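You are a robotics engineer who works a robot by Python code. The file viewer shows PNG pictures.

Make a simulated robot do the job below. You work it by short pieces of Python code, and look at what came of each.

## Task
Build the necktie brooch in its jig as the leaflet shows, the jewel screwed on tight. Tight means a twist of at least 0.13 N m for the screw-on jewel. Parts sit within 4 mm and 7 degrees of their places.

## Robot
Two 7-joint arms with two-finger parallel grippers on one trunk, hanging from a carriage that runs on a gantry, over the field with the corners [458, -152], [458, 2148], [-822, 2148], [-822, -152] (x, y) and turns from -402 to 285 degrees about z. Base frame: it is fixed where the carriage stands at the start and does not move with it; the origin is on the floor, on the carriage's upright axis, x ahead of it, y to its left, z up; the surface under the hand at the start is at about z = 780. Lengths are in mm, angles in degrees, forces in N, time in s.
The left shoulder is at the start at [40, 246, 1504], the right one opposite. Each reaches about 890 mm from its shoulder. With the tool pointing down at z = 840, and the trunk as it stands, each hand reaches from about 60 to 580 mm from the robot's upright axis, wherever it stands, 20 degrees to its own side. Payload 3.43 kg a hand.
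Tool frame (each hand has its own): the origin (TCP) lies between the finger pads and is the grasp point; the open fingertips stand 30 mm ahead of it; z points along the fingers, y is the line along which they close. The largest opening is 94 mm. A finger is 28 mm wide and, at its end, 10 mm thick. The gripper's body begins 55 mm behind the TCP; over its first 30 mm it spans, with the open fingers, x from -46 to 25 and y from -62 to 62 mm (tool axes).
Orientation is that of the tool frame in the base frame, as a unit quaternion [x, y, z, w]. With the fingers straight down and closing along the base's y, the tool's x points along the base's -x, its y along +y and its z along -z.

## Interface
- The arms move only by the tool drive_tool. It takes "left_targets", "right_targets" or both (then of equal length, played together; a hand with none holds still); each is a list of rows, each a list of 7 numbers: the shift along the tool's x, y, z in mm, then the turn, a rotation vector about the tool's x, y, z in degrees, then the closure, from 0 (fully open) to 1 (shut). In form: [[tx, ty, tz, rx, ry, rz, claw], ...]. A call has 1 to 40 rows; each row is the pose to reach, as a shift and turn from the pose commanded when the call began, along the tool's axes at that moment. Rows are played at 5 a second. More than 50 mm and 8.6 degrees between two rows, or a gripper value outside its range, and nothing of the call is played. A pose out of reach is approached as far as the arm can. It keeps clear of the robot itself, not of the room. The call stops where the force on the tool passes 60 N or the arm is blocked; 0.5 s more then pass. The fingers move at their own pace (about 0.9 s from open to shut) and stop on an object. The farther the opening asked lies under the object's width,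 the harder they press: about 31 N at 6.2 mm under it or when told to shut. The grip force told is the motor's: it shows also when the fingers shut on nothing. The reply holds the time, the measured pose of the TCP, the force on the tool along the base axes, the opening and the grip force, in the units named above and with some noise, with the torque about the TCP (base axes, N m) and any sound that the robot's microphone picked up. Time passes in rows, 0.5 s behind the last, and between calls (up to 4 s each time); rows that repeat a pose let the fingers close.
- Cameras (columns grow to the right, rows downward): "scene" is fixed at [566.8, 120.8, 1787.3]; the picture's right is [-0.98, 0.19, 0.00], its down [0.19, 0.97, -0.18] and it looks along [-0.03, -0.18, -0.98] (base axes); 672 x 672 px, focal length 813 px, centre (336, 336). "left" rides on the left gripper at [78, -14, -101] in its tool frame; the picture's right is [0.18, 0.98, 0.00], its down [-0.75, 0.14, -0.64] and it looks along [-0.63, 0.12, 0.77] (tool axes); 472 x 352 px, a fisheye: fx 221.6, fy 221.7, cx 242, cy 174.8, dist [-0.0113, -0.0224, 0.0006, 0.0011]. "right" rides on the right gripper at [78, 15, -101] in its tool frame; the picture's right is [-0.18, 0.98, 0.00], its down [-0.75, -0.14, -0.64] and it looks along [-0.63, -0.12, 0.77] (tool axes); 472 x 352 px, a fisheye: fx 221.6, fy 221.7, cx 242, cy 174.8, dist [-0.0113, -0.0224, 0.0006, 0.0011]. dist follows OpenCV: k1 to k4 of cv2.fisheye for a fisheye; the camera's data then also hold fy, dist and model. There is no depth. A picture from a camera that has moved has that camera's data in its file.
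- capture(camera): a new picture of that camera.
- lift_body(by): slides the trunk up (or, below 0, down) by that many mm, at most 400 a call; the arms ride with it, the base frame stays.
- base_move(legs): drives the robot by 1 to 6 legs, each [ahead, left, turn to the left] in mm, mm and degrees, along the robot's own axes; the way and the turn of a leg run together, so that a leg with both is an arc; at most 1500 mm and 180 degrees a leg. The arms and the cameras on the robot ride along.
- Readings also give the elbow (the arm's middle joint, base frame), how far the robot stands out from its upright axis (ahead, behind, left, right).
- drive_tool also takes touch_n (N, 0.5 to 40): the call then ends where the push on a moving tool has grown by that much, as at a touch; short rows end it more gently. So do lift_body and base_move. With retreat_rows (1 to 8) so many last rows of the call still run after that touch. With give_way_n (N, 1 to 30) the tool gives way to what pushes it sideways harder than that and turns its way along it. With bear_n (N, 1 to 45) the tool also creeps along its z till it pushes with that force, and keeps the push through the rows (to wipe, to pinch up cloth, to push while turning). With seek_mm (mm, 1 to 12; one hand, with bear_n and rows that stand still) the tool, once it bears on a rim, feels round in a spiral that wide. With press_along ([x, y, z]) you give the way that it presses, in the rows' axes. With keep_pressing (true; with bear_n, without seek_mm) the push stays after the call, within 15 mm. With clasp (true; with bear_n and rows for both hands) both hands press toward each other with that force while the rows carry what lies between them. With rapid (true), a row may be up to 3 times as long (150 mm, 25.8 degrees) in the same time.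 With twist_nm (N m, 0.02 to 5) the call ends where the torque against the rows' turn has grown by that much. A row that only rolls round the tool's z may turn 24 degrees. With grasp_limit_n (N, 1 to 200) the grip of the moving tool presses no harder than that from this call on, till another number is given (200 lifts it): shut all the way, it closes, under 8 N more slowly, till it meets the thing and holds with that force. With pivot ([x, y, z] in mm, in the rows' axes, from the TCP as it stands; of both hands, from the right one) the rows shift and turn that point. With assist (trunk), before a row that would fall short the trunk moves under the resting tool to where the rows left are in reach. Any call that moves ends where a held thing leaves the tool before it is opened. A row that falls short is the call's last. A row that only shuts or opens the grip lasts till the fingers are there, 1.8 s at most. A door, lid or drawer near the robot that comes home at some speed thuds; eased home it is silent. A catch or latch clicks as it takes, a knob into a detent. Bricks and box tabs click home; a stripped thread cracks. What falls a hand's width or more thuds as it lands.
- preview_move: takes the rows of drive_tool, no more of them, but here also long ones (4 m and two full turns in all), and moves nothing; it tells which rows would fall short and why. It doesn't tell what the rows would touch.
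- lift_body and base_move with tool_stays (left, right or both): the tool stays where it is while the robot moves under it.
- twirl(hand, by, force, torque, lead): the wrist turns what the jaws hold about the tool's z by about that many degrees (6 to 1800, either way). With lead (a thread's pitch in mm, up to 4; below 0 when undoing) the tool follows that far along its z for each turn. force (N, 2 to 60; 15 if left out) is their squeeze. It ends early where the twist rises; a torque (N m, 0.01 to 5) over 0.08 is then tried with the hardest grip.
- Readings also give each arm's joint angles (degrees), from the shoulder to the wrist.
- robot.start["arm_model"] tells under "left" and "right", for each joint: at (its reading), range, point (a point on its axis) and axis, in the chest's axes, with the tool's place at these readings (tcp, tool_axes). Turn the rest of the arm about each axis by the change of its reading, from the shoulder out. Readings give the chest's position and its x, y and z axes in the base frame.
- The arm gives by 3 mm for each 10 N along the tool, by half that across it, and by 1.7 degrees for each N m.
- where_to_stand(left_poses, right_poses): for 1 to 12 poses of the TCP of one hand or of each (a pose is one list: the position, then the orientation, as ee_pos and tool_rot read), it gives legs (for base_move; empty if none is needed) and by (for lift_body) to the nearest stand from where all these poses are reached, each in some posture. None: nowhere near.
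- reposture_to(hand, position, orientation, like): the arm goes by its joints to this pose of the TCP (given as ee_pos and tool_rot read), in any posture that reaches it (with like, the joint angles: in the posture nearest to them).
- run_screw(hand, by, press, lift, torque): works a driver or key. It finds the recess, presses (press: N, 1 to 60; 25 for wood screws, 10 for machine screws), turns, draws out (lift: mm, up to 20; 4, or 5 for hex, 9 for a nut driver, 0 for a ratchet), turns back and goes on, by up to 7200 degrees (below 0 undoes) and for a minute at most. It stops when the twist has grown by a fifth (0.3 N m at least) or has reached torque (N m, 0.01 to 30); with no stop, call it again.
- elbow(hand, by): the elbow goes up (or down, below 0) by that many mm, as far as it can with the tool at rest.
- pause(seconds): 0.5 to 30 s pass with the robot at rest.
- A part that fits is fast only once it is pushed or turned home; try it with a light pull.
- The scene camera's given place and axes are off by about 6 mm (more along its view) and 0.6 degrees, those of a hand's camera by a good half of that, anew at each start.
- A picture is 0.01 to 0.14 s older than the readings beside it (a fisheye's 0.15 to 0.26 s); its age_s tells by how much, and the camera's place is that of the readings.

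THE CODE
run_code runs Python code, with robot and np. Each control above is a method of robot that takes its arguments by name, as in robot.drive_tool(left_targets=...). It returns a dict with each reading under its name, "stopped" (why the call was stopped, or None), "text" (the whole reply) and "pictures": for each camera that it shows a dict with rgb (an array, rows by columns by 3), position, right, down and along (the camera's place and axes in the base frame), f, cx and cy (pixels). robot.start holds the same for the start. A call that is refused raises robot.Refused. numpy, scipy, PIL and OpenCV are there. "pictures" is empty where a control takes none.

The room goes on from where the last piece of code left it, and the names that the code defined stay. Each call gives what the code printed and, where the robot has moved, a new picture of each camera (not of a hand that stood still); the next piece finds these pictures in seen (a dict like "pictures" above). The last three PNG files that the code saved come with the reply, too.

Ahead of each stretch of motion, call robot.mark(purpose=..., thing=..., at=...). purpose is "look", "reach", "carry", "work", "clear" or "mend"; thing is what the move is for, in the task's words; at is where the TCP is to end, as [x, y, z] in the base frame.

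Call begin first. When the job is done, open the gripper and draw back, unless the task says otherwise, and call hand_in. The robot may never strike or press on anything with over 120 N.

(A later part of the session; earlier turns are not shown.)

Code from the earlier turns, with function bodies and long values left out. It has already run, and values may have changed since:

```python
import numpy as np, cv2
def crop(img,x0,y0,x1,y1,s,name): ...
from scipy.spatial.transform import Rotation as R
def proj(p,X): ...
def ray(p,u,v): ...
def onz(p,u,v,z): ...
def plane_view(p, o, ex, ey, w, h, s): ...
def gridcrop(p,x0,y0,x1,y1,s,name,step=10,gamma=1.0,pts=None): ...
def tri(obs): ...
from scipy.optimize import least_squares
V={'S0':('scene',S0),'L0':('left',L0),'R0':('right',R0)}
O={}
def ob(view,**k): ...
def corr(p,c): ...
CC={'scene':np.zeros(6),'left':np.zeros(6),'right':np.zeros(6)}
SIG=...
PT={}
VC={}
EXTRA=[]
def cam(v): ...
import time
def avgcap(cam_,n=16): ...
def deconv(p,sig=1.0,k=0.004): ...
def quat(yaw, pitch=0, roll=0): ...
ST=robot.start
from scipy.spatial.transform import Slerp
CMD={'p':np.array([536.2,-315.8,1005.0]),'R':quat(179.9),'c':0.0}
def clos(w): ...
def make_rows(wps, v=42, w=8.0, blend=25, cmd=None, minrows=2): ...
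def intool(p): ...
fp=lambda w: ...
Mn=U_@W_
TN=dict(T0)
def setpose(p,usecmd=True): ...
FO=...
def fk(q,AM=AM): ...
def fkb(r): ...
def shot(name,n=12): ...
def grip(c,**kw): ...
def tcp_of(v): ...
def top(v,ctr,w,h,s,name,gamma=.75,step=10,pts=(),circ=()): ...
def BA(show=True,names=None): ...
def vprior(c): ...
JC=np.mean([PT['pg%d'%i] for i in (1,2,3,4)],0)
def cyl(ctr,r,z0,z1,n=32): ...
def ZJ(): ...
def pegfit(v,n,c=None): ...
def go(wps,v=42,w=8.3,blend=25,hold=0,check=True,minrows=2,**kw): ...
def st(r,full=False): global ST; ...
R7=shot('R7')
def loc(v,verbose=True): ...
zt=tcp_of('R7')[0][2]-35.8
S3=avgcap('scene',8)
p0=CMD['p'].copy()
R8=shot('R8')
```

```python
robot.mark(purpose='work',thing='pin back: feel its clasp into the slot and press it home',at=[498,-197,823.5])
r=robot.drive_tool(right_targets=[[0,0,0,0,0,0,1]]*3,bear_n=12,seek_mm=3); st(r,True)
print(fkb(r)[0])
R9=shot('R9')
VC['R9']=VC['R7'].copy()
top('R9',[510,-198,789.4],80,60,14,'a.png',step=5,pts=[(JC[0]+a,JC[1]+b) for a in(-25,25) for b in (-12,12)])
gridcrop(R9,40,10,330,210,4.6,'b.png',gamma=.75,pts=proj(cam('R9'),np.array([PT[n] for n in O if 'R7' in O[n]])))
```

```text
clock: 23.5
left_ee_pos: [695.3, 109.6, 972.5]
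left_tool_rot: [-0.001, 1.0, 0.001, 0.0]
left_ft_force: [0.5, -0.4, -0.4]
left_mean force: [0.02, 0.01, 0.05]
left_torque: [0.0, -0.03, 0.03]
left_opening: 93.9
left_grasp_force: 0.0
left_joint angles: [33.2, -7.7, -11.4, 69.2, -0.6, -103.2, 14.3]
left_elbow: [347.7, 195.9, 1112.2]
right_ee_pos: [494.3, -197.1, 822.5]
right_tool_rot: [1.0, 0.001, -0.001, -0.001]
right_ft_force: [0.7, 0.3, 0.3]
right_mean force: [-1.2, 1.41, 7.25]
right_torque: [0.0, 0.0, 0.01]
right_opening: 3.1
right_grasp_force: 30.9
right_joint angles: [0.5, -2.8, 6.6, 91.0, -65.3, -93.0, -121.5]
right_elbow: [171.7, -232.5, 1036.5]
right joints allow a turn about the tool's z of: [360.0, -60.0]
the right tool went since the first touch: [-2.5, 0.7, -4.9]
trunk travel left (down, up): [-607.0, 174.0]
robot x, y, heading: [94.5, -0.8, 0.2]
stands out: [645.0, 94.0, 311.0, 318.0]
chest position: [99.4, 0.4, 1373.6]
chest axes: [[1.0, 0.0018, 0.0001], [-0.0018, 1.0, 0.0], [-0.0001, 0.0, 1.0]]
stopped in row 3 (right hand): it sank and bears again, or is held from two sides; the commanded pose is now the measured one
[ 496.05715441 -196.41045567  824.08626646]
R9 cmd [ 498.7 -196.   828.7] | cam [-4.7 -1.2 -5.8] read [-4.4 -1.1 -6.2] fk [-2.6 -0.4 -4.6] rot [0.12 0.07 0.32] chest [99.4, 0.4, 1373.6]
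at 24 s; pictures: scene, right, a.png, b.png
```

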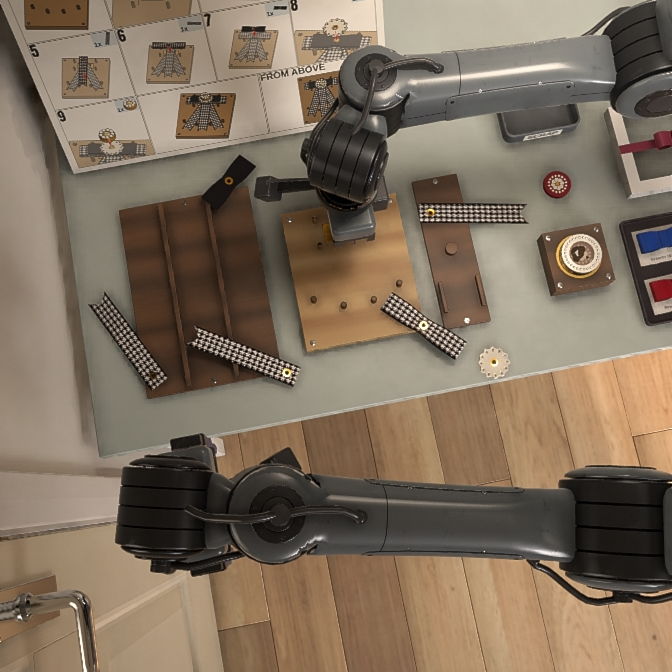

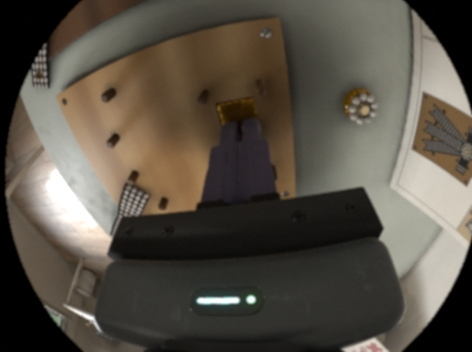

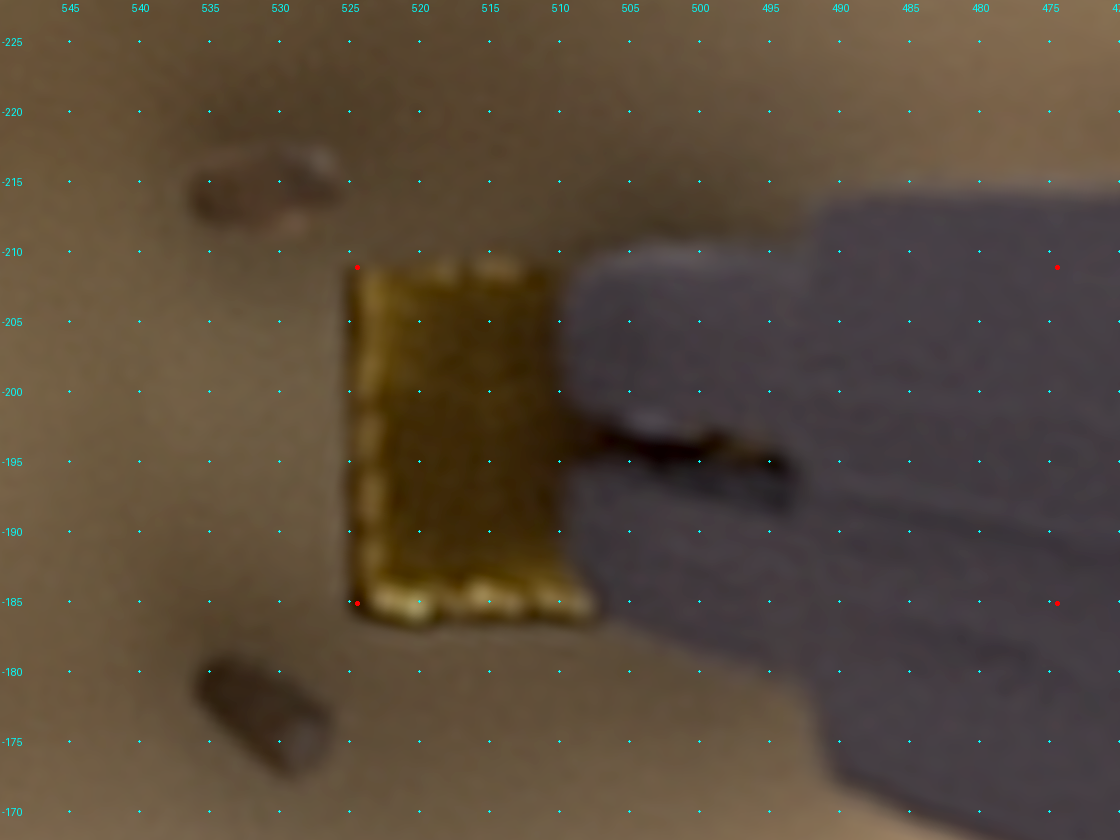

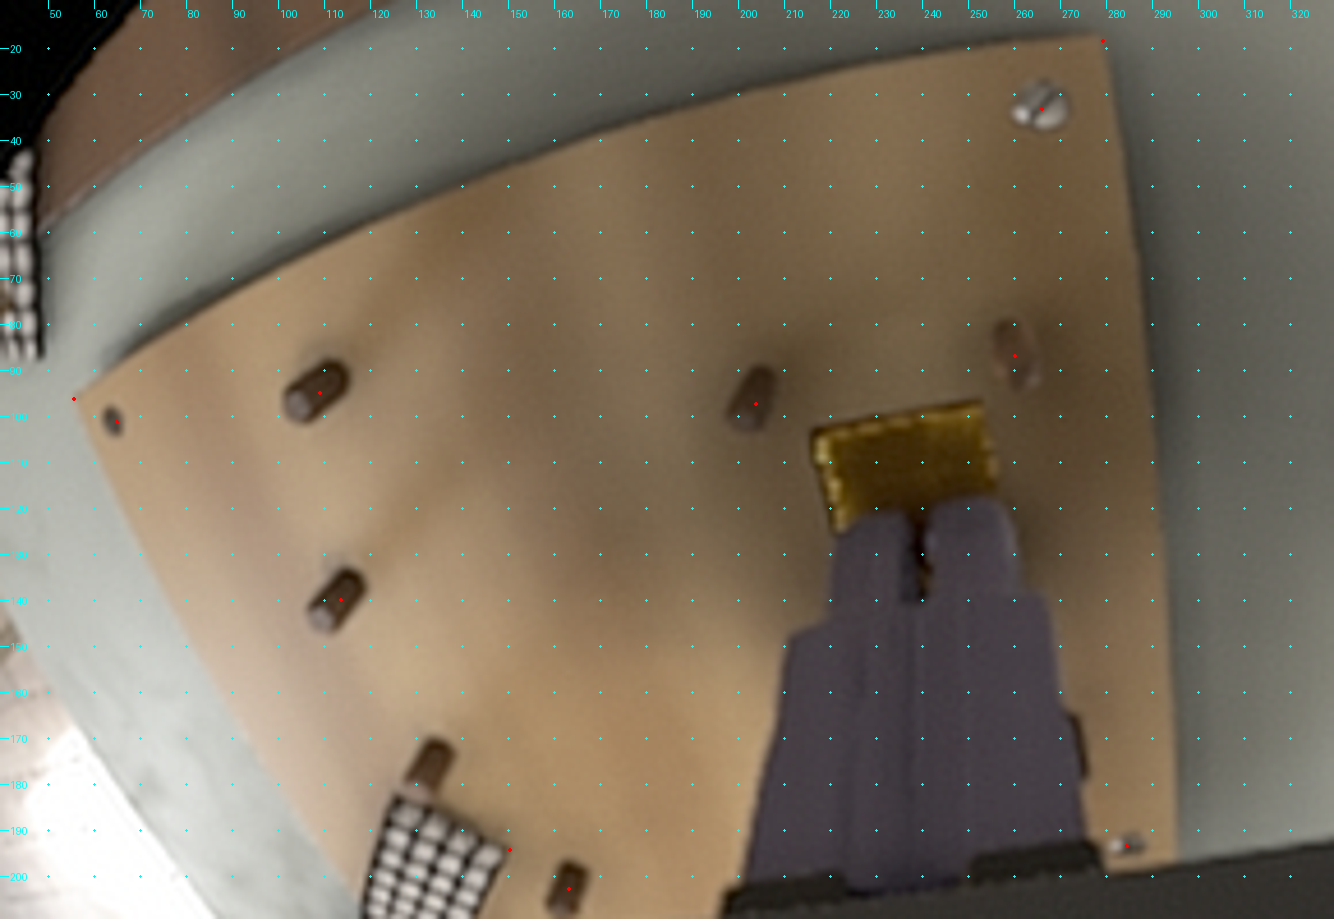

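```python
CMD['p']=np.array([495.0,-196.8,823.4]); CMD['R']=quat(360.2)
def go(wps,v=42,w=8.3,blend=25,hold=0,check=True,minrows=2,first=None,**kw):
    pre=[]
    if first is not None: pre=[[0,0,0,0,0,0,first]]; c0=CMD['c']; CMD['c']=first
    rows,path=make_rows(wps,v,w,blend,minrows=minrows); rows=pre+rows+[rows[-1]]*hold
    if check:
        pv=robot.preview_move(right_targets=rows)
        if 'every row is in reach' not in pv['text']:
            if first is not None: CMD['c']=c0
            print('preview:',pv['text']); raise RuntimeError('not in reach')
    r=robot.drive_tool(right_targets=rows,**kw); st(r)
    if r['stopped'] is None:
        CMD['p'],CMD['R'],CMD['c']=path[-1]; print('rows',len(rows),'fk-cmd',(fkb(r)[0]-CMD['p']).round(1))
    else:
        m=.6*fkb(r)[0]+.4*np.array(r['right_ee_pos']); pp=[(CMD['p'],CMD['R'],CMD['c'])]+path; best=None
        for a,b in zip(pp[:-1],pp[1:]):
            d=b[0]-a[0]; t=np.clip((m-a[0])@d/(d@d+1e-9),0,1); q=a[0]+t*d; e=np.linalg.norm(q-m)
            if best is None or e<=best[0]: best=(e,q,Slerp([0,1],R.concatenate([a[1],b[1]]))(t),b[2])
        _,CMD['p'],CMD['R'],CMD['c']=best; print('rows',len(rows),'cmd now',CMD['p'].round(1))
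    return r
s=cam('S0')
e3=PT['e3']; ta=onz(s,527.3,203.5,782); tb=onz(s,528.8,223.2,782); tm=(ta+tb)/2
print(e3,ta,tb,np.linalg.norm(tm-e3))
print('t1',np.linalg.norm((PT['t1a']+PT['t1b'])/2-PT['e1']),'t2',np.linalg.norm((PT['t2a']+PT['t2b'])/2-PT['e2']))
u=(e3-tm); u[2]=0; u/=np.linalg.norm(u); yaw=np.degrees(np.arctan2(u[1],u[0]))%360; g=e3-62*u; print(yaw,g)
robot.mark(purpose='clear',thing='pin back',at=CMD['p'].tolist())
grip(clos(18))
robot.mark(purpose='reach',thing='first ribbon tail',at=[g[0],g[1],810])
go([(CMD['p']+[0,0,42],None,clos(30)),([g[0]+25,g[1]-3,866],quat(yaw),clos(42)),([g[0]-2,g[1],838],quat(yaw),clos(42))],v=32,blend=16,hold=1)
R10=shot('R10'); S4=avgcap('scene',8)
gridcrop(R10,150,0,340,215,5.5,'a.png',gamma=.75)
top('R10',[325,-190,785],170,80,8,'b.png')
gridcrop(S4,300,190,390,260,14,'c.png',gamma=.7)
```

```text
[ 385.27734854 -199.40312473  787.24602414] [ 258.95448515 -189.35598113  782.        ] [ 263.08065841 -163.12122057  782.        ] 126.50932003493004
t1 127.7864681821024 t2 128.01049254434528
349.4401270126379 [ 324.32738437 -188.04082442  787.24602414]
stopped: None | t 24.1 pos [494.2, -197.1, 822.6] yaw 0.1 F [-0.2, -0.1, 0.0] T [0.06, 0.0, 0.01] open 18.2 grip 0.0 q [0.5, -2.8, 6.6, 91.0, -65.3, -93.0, -121.5] elbow [174.1, -232.8, 1037.2] {'right_mean force': [-0.14, 0.07, -0.2], "right joints allow a turn about the tool's z of": [360.0, -60.0]}
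stopped: None | t 26.8 pos [321.5, -188.7, 837.7] yaw 349.6 F [0.3, -0.1, -0.6] T [0.04, 0.03, 0.0] open 42.2 grip 0.2 q [-32.1, 2.7, -2.3, 120.6, -41.4, -88.2, -124.5] elbow [-16.3, -260.9, 1072.5] {"right joints allow a turn about the tool's z of": [360.0, -70.0]}
rows 10 fk-cmd [ 0.3 -0.8  0.8]
R10 cmd [ 322.3 -188.   838. ] | cam [ 0.7 -0.3  1.6] read [-0.8 -0.7 -0.3] fk [ 0.3 -0.8  0.8] rot [0.06 0.21 0.03] chest [99.4, 0.4, 1373.8]
at 27 s; pictures: scene, right, a.png, b.png, c.png
```

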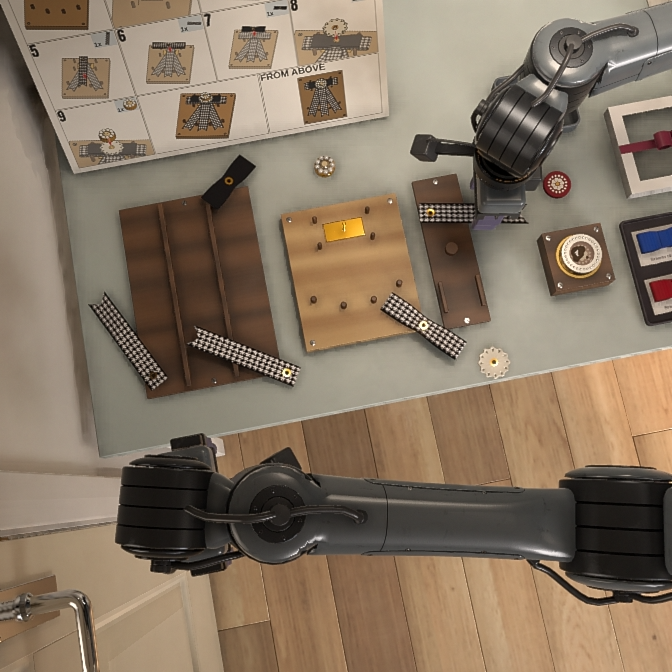

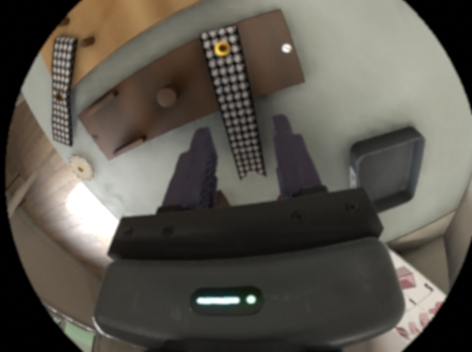

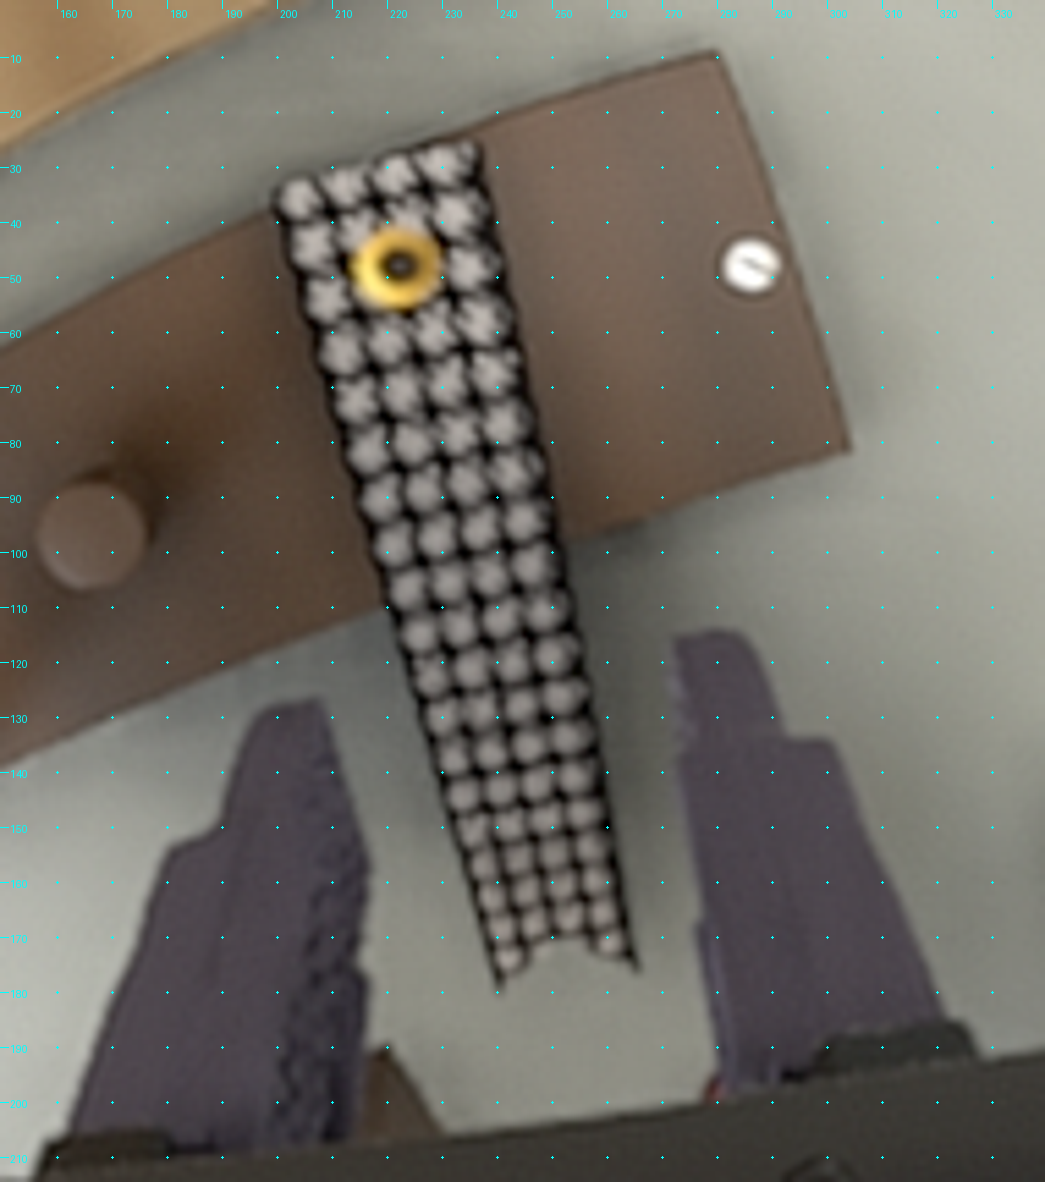

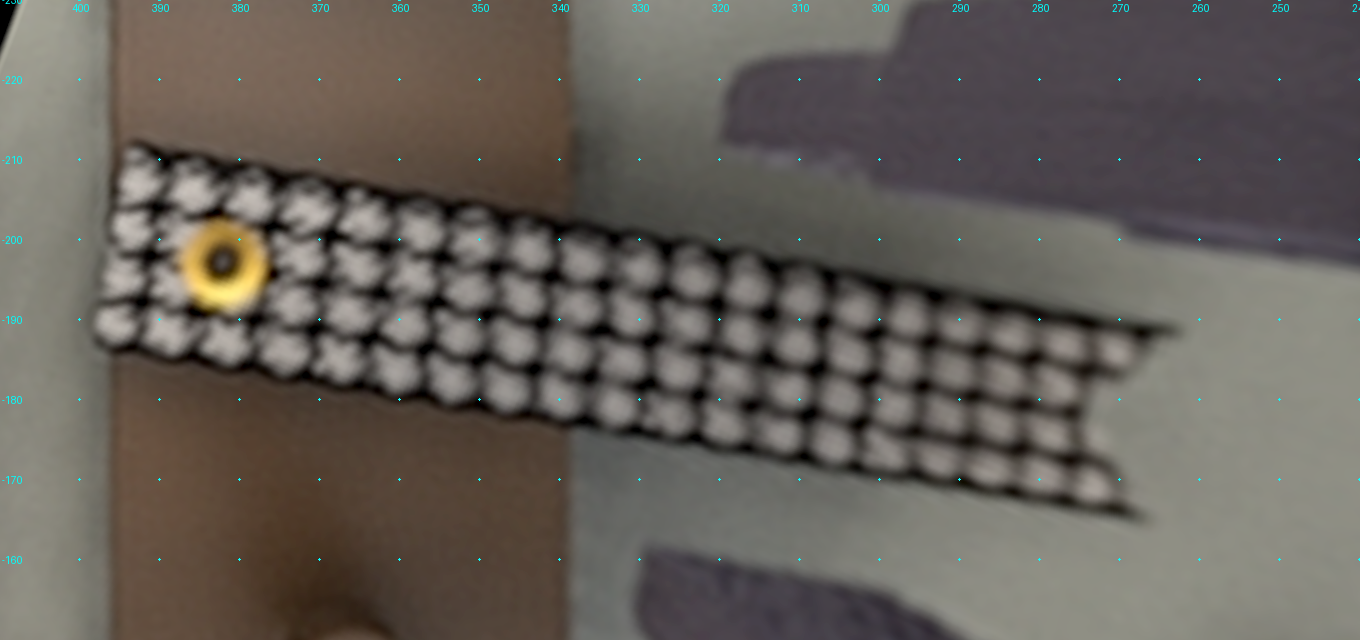

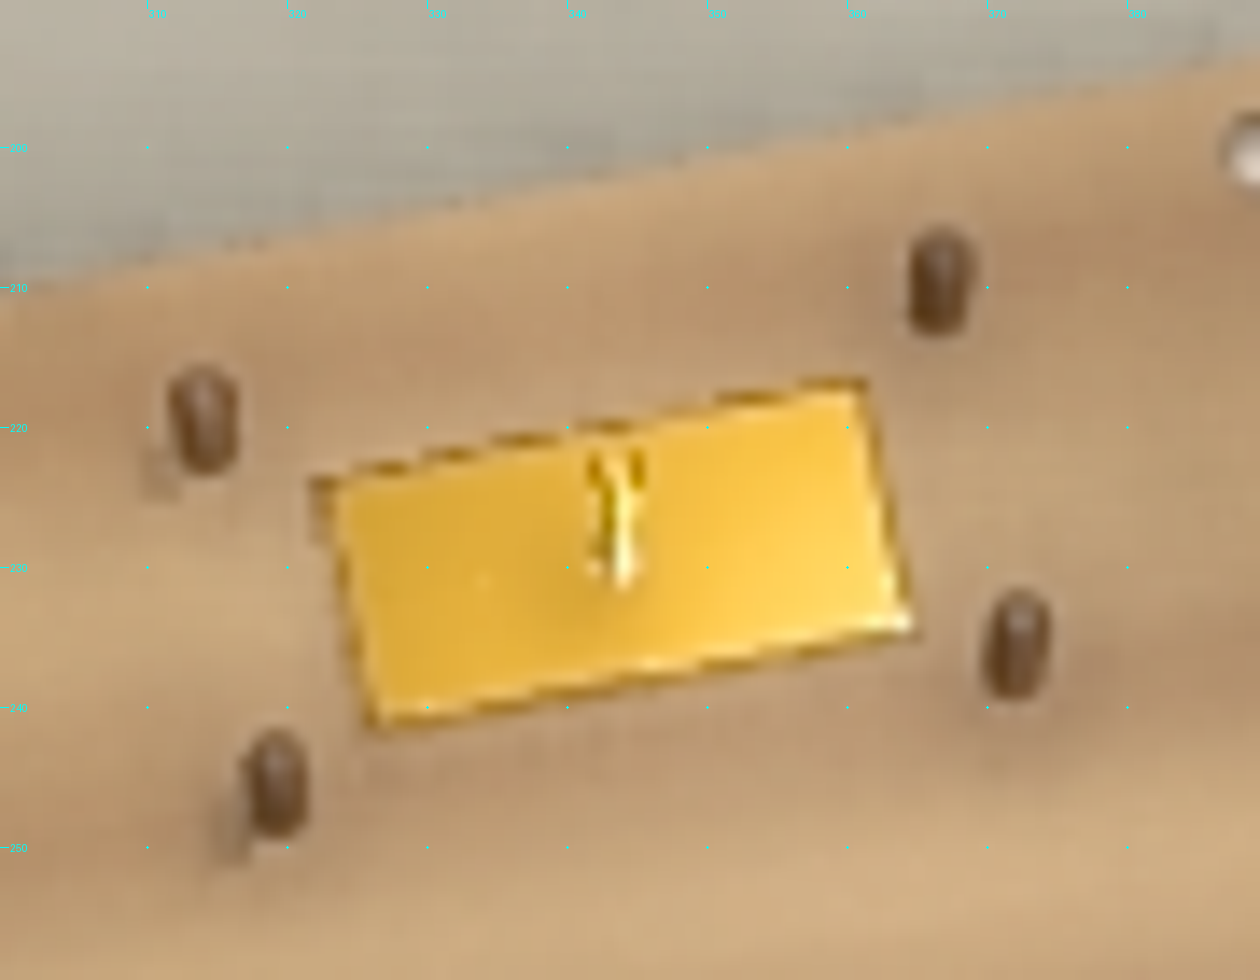

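```python
ob('R10',e3=(222.0,48.0),t3c=(198.8,33.3),t3d=(236.8,24.5),t3b=(240.8,180),t3a=(265.8,176.3),sD=(286,47.8),ped=(166.3,96.8),tsA=(279.8,8.4),tsB=(304.2,82))
ob('S0',t3d=(418.3,202.7),t3c=(419,222.3),t3a=(526.8,203.5),t3b=(528.3,223),tsA=(411.1,181.8),tsB=(456,173.5))
ob('R0',tsB=(278.3,4.5),tsA=(285,40.8))
ob('R8',scA=(264.3,36),scB=(283.1,191),scC=(68,101.6),cA=(277.2,20.9),cC=(59.2,96.5),pg1=(258.8,88.2),pg3=(204.7,97.4),f1=(112.2,95.7),f2=(116.3,139.7),f4=(164.6,201.2))
ob('R9',scA=(265.8,32.8),scB=(284.6,193.2),scC=(64,101),cA=(279.7,17.5),cC=(55.5,95.8),pg1=(260.2,86.3),pg3=(203,96.1),f1=(108.3,94.5),f2=(112.6,139.9),f4=(162.6,202.8))
O['bwa'].pop('R6');O['bwa'].pop('R7')
# R9: commanded pose was stale when it was taken
R9['P']=.25*R9['pc']+.25*R9['tcp']+.5*R9['pf']; R9['position']=R9['P']+R9['Q'].apply(TN['position'])
LOOSE={'R5':3,'R6':4,'R1':1.5,'R0':1.5,'L0':1.5}
def vprior(c,k=1): return np.concatenate([(Mn@c[:3])/[.8,.8,.6],(Mn@c[3:])/[.2,.2,.3]])/k
FO+=[((13.6,-21.1,30),(207.8,126.5)),((-13.6,-21.1,30),(217,157)),((13.6,21.1,30),(271.3,115))]
def fres(d,cc):
    # finger offsets (x, z) are free within loose bounds
    t=corr(TN,cc['right']); X=np.array([f[0] for f in FO]); uv=np.array([f[1] for f in FO]); w=np.array([.6,1.0])
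    e=((proj(t,X)-uv)/w).ravel(); J=np.stack([((proj(t,X+a)-proj(t,X))/w).ravel() for a in ([1,0,0],[0,0,1])],1)
    A=np.vstack([J,np.diag([1/3.,1/1.0])]); b=np.concatenate([e,[0,0]]); k=-np.linalg.lstsq(A,b,rcond=None)[0]; fres.k=k; return A@k+b
EXTRA[1]=fres
def BA(show=True,names=None):
    ns=[n for n in O if len(O[n])>=2]; vs=[v for v in V if V[v][0]!='scene' and any(v in O[n] for n in ns)]
    X0=np.array([PT[n] if n in PT else tri([(cam(v),*uv) for v,uv in O[n].items()])[0] for n in ns])
    cs=list(CC)
    byv={v:([i for i,n in enumerate(ns) if v in O[n]],np.array([O[n][v] for n in ns if v in O[n]])) for v in V}
    def unp(x):
        return {c:x[6*i:6*i+6] for i,c in enumerate(cs)},{v:x[18+6*i:24+6*i] for i,v in enumerate(vs)},x[18+6*len(vs):].reshape(-1,3)
    def f(x):
        cc,vc,X=unp(x); r=[]
        for v,(ix,uv) in byv.items():
            if ix:
                e=((proj(corr(V[v][1],cc[V[v][0]]+vc.get(v,0)),X[ix])-uv)/.3).ravel(); r.append(e/(1+(e/2)**2)**.25)
        for c in cs: r.append(cc[c]/SIG[c])
        for v in vs: r.append(vprior(vc[v],LOOSE.get(v,1)))
        d=dict(zip(ns,X))
        for e in EXTRA: r.append(np.atleast_1d(e(d,cc)))
        return np.concatenate(r)
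    x0=np.concatenate([CC[c] for c in cs]+[VC.get(v,np.zeros(6)) for v in vs]+[X0.ravel()])
    s=least_squares(f,x0,max_nfev=12)
    cc,vc,X=unp(s.x); CC.update(cc); VC.update(vc); PT.update(dict(zip(ns,X)))
    sd=np.sqrt(np.diag(np.linalg.inv(s.jac.T@s.jac))); sc_,_,sX=unp(sd)
    for c in cs: print(c,CC[c].round(2),'+-',sc_[c].round(2))
    print('finger dx,dz',fres.k.round(2))
    if show:
        for i,n in enumerate(ns):
            bad={v:(proj(cam(v),PT[n])-uv).round(1).tolist() for v,uv in O[n].items() if np.abs(proj(cam(v),PT[n])-uv).max()>1.0}
            if names is None or n in names or bad: print(n,PT[n].round(1),sX[i].round(1),bad)
    for v in vs:
        if v[0]=='R':
            P_,Q_=tcp_of(v); print(v,P_.round(1),(P_-V[v][1]['P']).round(1),(Q_*V[v][1]['Q'].inv()).as_rotvec(degrees=True).round(2))
t=time.time()
BA(names=['cA','cB','cC','e3','t3a','t3b','t3c','t3d','tsA','tsB','sD','el','trA','trB','t1a','t1b','ped','post']); print(time.time()-t)
JC=np.mean([PT['pg%d'%i] for i in (1,2,3,4)],0); print('centre',JC)
```

```text
scene [ 3.45 -0.21  3.42  0.02 -0.32  0.16] +- [2.61 2.82 2.71 0.16 0.14 0.15]
left [ 1.61  0.75  2.78 -0.08  0.17  0.18] +- [1.52 1.6  1.86 0.21 0.21 0.22]
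right [ 0.2   0.84 -1.55 -0.1  -0.27 -0.13] +- [0.33 0.74 0.79 0.11 0.12 0.13]
finger dx,dz [2.27 0.04]
cA [ 573.2 -233.2  788. ] [0.5 0.5 1.2] {}
cB [ 423.2 -232.9  788. ] [0.4 0.4 1.2] {}
cC [573.  -50.6 788.1] [0.6 0.7 1.2] {}
post [ 498.2 -209.   816.3] [0.5 0.4 1.3] {}
el [346.3   5.2 778.1] [0.9 0.9 1.5] {}
e3 [ 384.  -198.8  785.8] [0.5 0.5 1.5] {}
trA [ 777.7 -281.2  779.9] [1.1 1.  1.4] {}
trB [ 608.4 -281.2  779.9] [0.7 0.6 1.4] {}
t1a [ 812.9 -179.1  777.2] [1.4 1.3 2.8] {}
t1b [ 835.7 -166.4  778. ] [1.4 1.4 2.8] {}
sD [ 368.2 -240.5  779.7] [0.5 0.6 1.4] {}
ped [ 368.3 -146.3  787.9] [0.5 0.6 1.4] {}
pB [ 472.6 -217.3  790.7] [0.4 0.4 1.4] {'R0': [-1.2, 0.8]}
kA [ 524.4 -184.9  788. ] [0.5 0.4 1.4] {'R2': [0.2, -1.3]}
t3c [ 400.6 -188.6  784.6] [0.5 0.5 1.5] {}
t3d [ 396.1 -214.3  785.3] [0.5 0.5 1.7] {}
t3b [ 260.2 -163.7  774.4] [0.9 0.8 1.5] {}
t3a [ 256.7 -189.1  775.7] [0.9 0.8 1.5] {}
tsA [ 398.1 -246.4  778.3] [0.5 0.5 1.6] {}
tsB [ 338.2 -246.4  778. ] [0.7 0.6 1.7] {'R0': [0.3, -1.5]}
R0 [ 438.6 -314.7 1005.5] [1.2 0.5 1.2] [-0.04 -0.01  0.06]
R1 [ 536.2 -314.9 1004.4] [-1.1  1.  -1. ] [ 0.14  0.15 -0.02]
R2 [ 495.9 -204.5  865.7] [-0.   0.1  0.2] [ 0.01 -0.07 -0.11]
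R3 [ 500.9 -205.7  828.9] [-0.3  0.5 -0.1] [-0.03  0.14 -0.05]
R5 [ 501.  -232.   849.6] [ 0.4  2.2 -0.9] [-0.07 -0.19 -0.06]
R6 [ 499.5 -199.7  835. ] [-1.2 -1.8 -0.6] [ 0.23  0.08 -1.84]
R7 [ 496.3 -196.6  828.3] [-0.3 -0.7 -0.5] [-0.04  0.03  0.19]
R8 [ 497.3 -197.9  828.7] [ 0.2 -0.3  0.1] [-0.03  0.05  0.13]
R9 [ 494.9 -197.3  823.4] [-0.2 -0.6  0. ] [-0.02  0.02  0.19]
R10 [ 322.4 -189.8  838.9] [ 0.  -1.3  0.3] [-0.16  0.01  0.05]
2.3067214488983154
centre [ 498.44878748 -196.89671164  796.39254398]
at 27 s; pictures: none, as the robot has not moved
```

```python
Q=quat(349.9,2.8); print(Q.as_matrix().round(3))
def at_tip(p,Q): return np.array(p,float)-Q.apply([0,0,30])
robot.mark(purpose='reach',thing='first ribbon tail',at=at_tip([315.5,-185.2,777.5],Q).tolist())
rows1,path1=make_rows([(at_tip([315.5,-185.2,783],Q),Q,clos(36))],v=5)
def descend(wps,pend,v=5,step=1.2,touch=3,**kw):
    # one call: brisk to the last waypoint, then short rows to pend, ending at a touch
    global make_rows
    mr=make_rows; rows,path=mr(wps,v,3,4); p,Q,c=path[-1]; n=int(np.ceil(np.linalg.norm(pend-p)/step))
    for i in range(1,n+1):
        q=p+(pend-p)*i/n; path.append((q,Q,c)); rows.append([*CMD['R'].inv().apply(q-CMD['p']).round(3).tolist(),*rows[-1][3:]])
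    make_rows=lambda *a,**k:(rows,path)
    try: return go(None,touch_n=touch,**kw)
    finally: make_rows=mr
r=descend([(at_tip([315.5,-185.2,782],Q),Q,clos(36))],at_tip([315.5,-185.2,772],Q))
print('tip',fkb(r)[0]+Q.apply([0,0,30]),np.array(r['right_ee_pos'])+Q.apply([0,0,30]))
R11=shot('R11')
gridcrop(R11,150,0,340,215,5.5,'a.png',gamma=.75)
```

```text
[[ 0.983 -0.175  0.048]
 [-0.175 -0.985 -0.009]
 [ 0.049  0.    -0.999]]
stopped: stopped in row 12 (right hand): the force on the tool changed by as much as was asked; the commanded pose now lies on the row's line, as far along as the tool got | t 29.8 pos [311.5, -182.8, 811.0] yaw 349.8 F [-0.6, 1.3, 0.1] T [0.0, 0.04, 0.02] open 36.2 grip 0.2 q [-29.9, 18.8, -15.6, 117.2, -34.5, -78.9, -112.4] elbow [5.0, -347.6, 1079.1] {"right joints allow a turn about the tool's z of": [220.0, -140.0]}
rows 16 cmd now [ 314.1 -184.9  810.8]
tip [ 315.53079954 -183.64444828  780.65216619] [ 312.94278261 -183.05699873  781.03581588]
R11 cmd [ 314.1 -184.9  810.8] | cam [-2.1  1.7 -1.4] read [-2.6  2.1  0.2] fk [ 0.   1.6 -0.2] rot [ 0.02  0.09 -0.09] chest [99.3, 0.4, 1373.8]
at 30 s; pictures: scene, right, a.png
```

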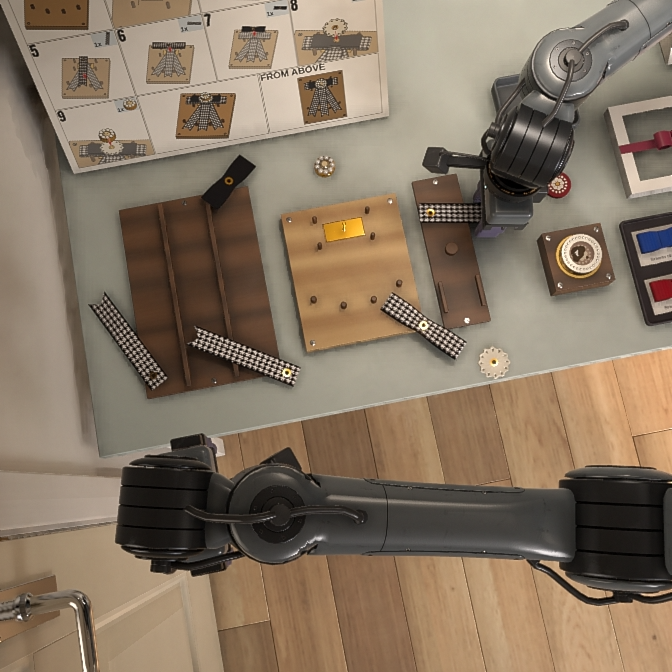

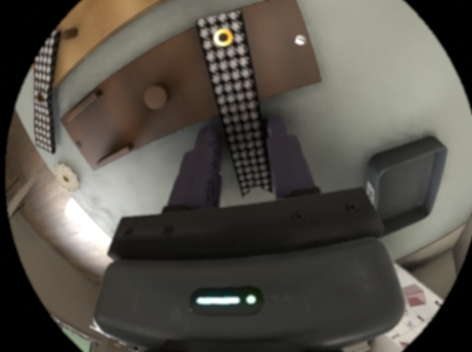

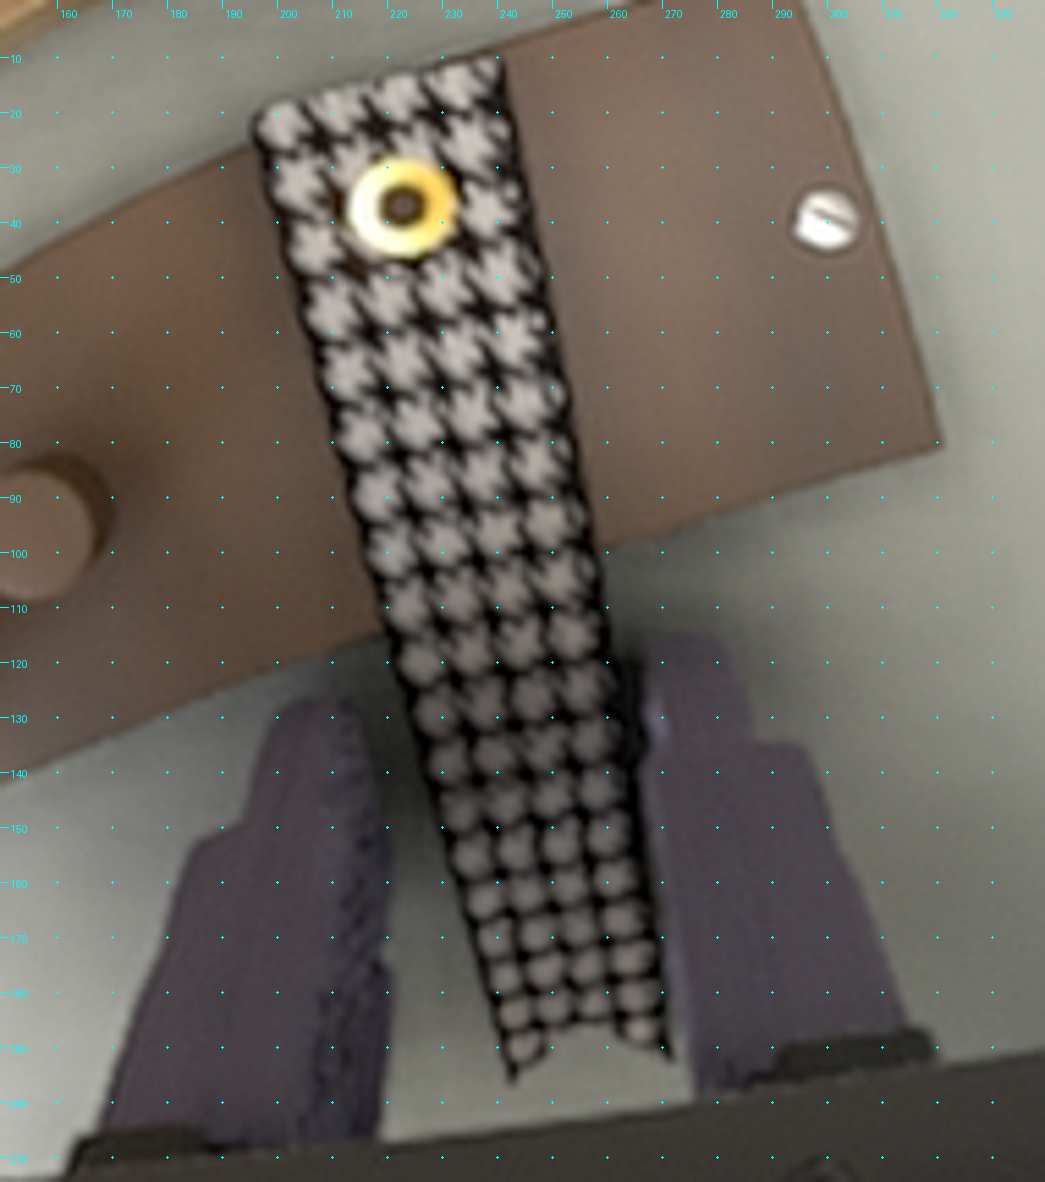

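```python
ob('R11',e3=(222.8,37.3),t3c=(195.3,19.5),t3d=(241.3,9.0),t3b=(242.7,196.8),t3a=(272.2,192.3),sD=(299.9,39.6),tsB=(321,81))
loc('R11')
r=go([(CMD['p']+[-.2,-1.2,0.4],None,clos(31))],minrows=1,v=50)
grip(1.0,grasp_limit_n=20)
R12=shot('R12')
gridcrop(R12,150,0,340,215,5.5,'a.png',gamma=.75)
```

```text
R11 true tcp [ 312.8  -183.79  809.52] true-read [-0.3 -0.2 -1. ] true-cmd [-1.3  1.2 -1.3] rot-cmd [-0.01  0.08  0.02] yaw 349.92 tip [ 314.2  -184.05  779.55]
{'e3': [0.1, -0.3], 'sD': [-0.0, -0.1], 't3c': [0.1, 0.1], 't3d': [0.0, 0.2], 't3b': [0.2, -0.5], 't3a': [0.0, 0.4], 'tsB': [-0.5, 0.1]}
stopped: None | t 30.6 pos [315.0, -187.3, 809.7] yaw 349.8 F [-0.4, -0.3, -0.2] T [0.05, 0.01, -0.03] open 31.2 grip 0.0 q [-30.1, 18.6, -15.0, 117.2, -34.8, -78.8, -112.6] elbow [4.7, -346.1, 1080.0] {"right joints allow a turn about the tool's z of": [220.0, -140.0]}
rows 2 fk-cmd [ 0.5  0.5 -0.7]
stopped: None | t 31.2 pos [315.0, -187.4, 809.7] yaw 349.8 F [0.3, -0.2, 0.6] T [-0.03, -0.04, 0.0] open 25.5 grip 17.4 q [-30.1, 18.6, -14.9, 117.2, -34.8, -78.8, -112.6] elbow [4.7, -346.1, 1080.0] {'right_mean force': [0.33, -0.2, 0.32], "right joints allow a turn about the tool's z of": [220.0, -140.0]}
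R12 cmd [ 313.9 -186.1  811.2] | cam [-1.1  1.4 -1.6] read [ 1.1 -1.3 -1.5] fk [ 0.9 -0.3 -0.7] rot [-0.07  0.09 -0.14] chest [99.3, 0.4, 1373.8]
at 31 s; pictures: scene, right, a.png
```

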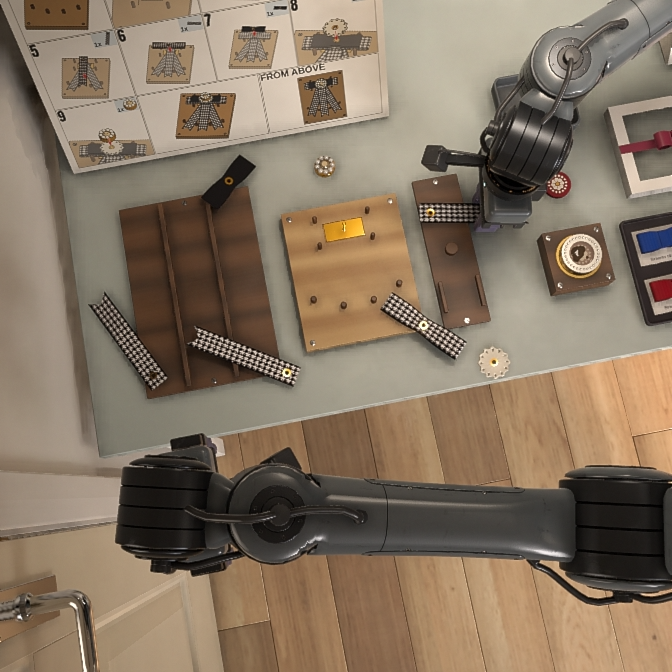

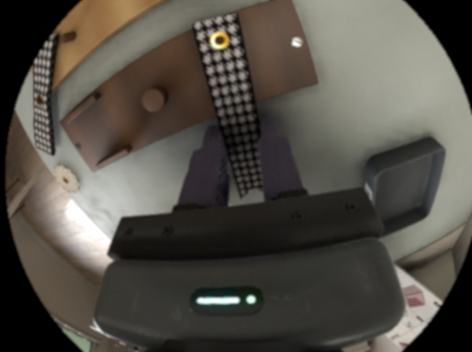

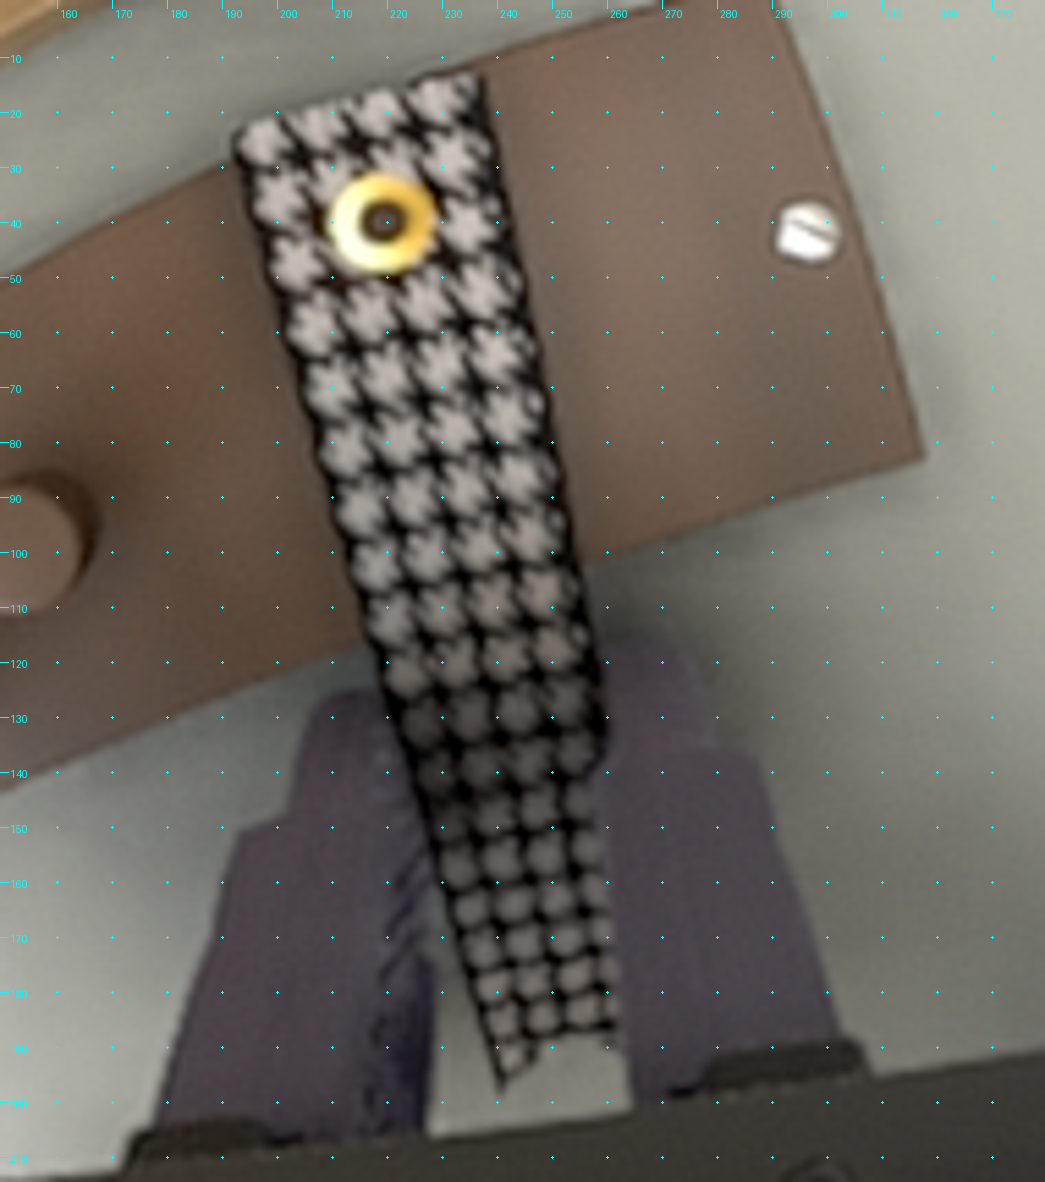

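```python
ob('R12',sD=(296.3,41.7),tsB=(318,82.7))
TC=lambda:corr(TN,CC['right'])
P_,Q_=tcp_of('R11'); print('eyelet in tool before grip',Q_.inv().apply(PT['e3']-P_).round(1),[Q_.inv().apply(PT[k]-P_).round(1) for k in ('t3a','t3b','t3c','t3d')])
E=onz(TC(),219.2,40.1,27.3); print('eyelet',E)
ang=lambda v:np.degrees(np.arctan2(v[1],v[0]))%360
aL=ang(JC-(PT['f1']+PT['f2'])/2); aC=ang(JC-(PT['f3']+PT['f2'])/2); aR=ang(JC-(PT['f3']+PT['f4'])/2); print(aL,aC,aR)
V['S4']=('scene',S4); s=cam('S4')
cs_=np.array([onz(s,*uv,788) for uv in [(322.7,224.3),(361,217.2),(364.5,234.5),(326.2,241.7)]]); print(cs_.round(1),cs_.mean(0)); print(proj(s,[[JC[0],JC[1],z] for z in (788,810,814)]))
POST=np.array([JC[0],JC[1],813.5])
Q=quat(aL); tgt=np.array([POST[0],POST[1],822.5])-Q.apply(E); print(tgt)
robot.mark(purpose='carry',thing='first ribbon tail onto the post, left lane',at=(tgt-[0,0,27]).tolist())
p0=CMD['p'].copy()
go([(p0+[0,0,48],quat(345,2),None),(tgt+[0,0,10],quat(aL+2),None),(tgt,Q,None)],v=25,blend=22,hold=1)
R13=shot('R13')
JP=['scA','scB','scC','cA','cB','cC','pg1','pg2','pg3','pg4','f1','f2','f3','f4']
def show(v,box=(60,0,400,215),s=4,name='a.png'):
    gridcrop(V[v][1],*box,s,name,gamma=.75,pts=proj(cam(v),np.array([PT[n] for n in JP])))
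show('R13')
gridcrop(R13,160,0,290,100,10,'b.png',gamma=.75,pts=proj(cam('R13'),np.array([POST])))
```

```text
eyelet in tool before grip [71.5  2.3 27.2] [array([-55.9,  15. ,  31.2]), array([-56.9, -10.6,  32.5]), array([ 86. , -10.7,  29. ]), array([86.1, 15.5, 28.3])]
eyelet [70.13930275 -0.12959278 27.3       ]
248.12064560165925 270.09335796701805 292.00713488331326
[[ 522.6 -208.6  788. ]
 [ 472.7 -208.5  788. ]
 [ 472.8 -185.   788. ]
 [ 522.6 -185.   788. ]] [ 497.67996414 -196.7966957   788.        ]
[[343.00424907 229.44223933]
 [343.0487562  223.95570983]
 [343.05705261 222.93298637]]
[ 524.46618078 -131.76120802  849.8       ]
stopped: None | t 34.7 pos [523.9, -132.7, 847.5] yaw 248.2 F [0.0, -0.1, 0.1] T [-0.02, 0.06, 0.0] open 25.5 grip 17.4 q [1.3, -0.6, -16.0, 93.8, -0.5, -95.3, -51.6] elbow [180.2, -234.5, 1037.6] {"right joints allow a turn about the tool's z of": [280.0, -180.0]}
rows 17 fk-cmd [ 0.5 -0.1 -2.3]
R13 cmd [ 524.5 -131.8  849.8] | cam [ 1.6  0.7 -2.9] read [-0.6 -0.9 -2.3] fk [ 0.5 -0.1 -2.3] rot [0.08 0.12 0.11] chest [99.2, 0.4, 1373.8]
at 35 s; pictures: scene, right, a.png, b.png
```

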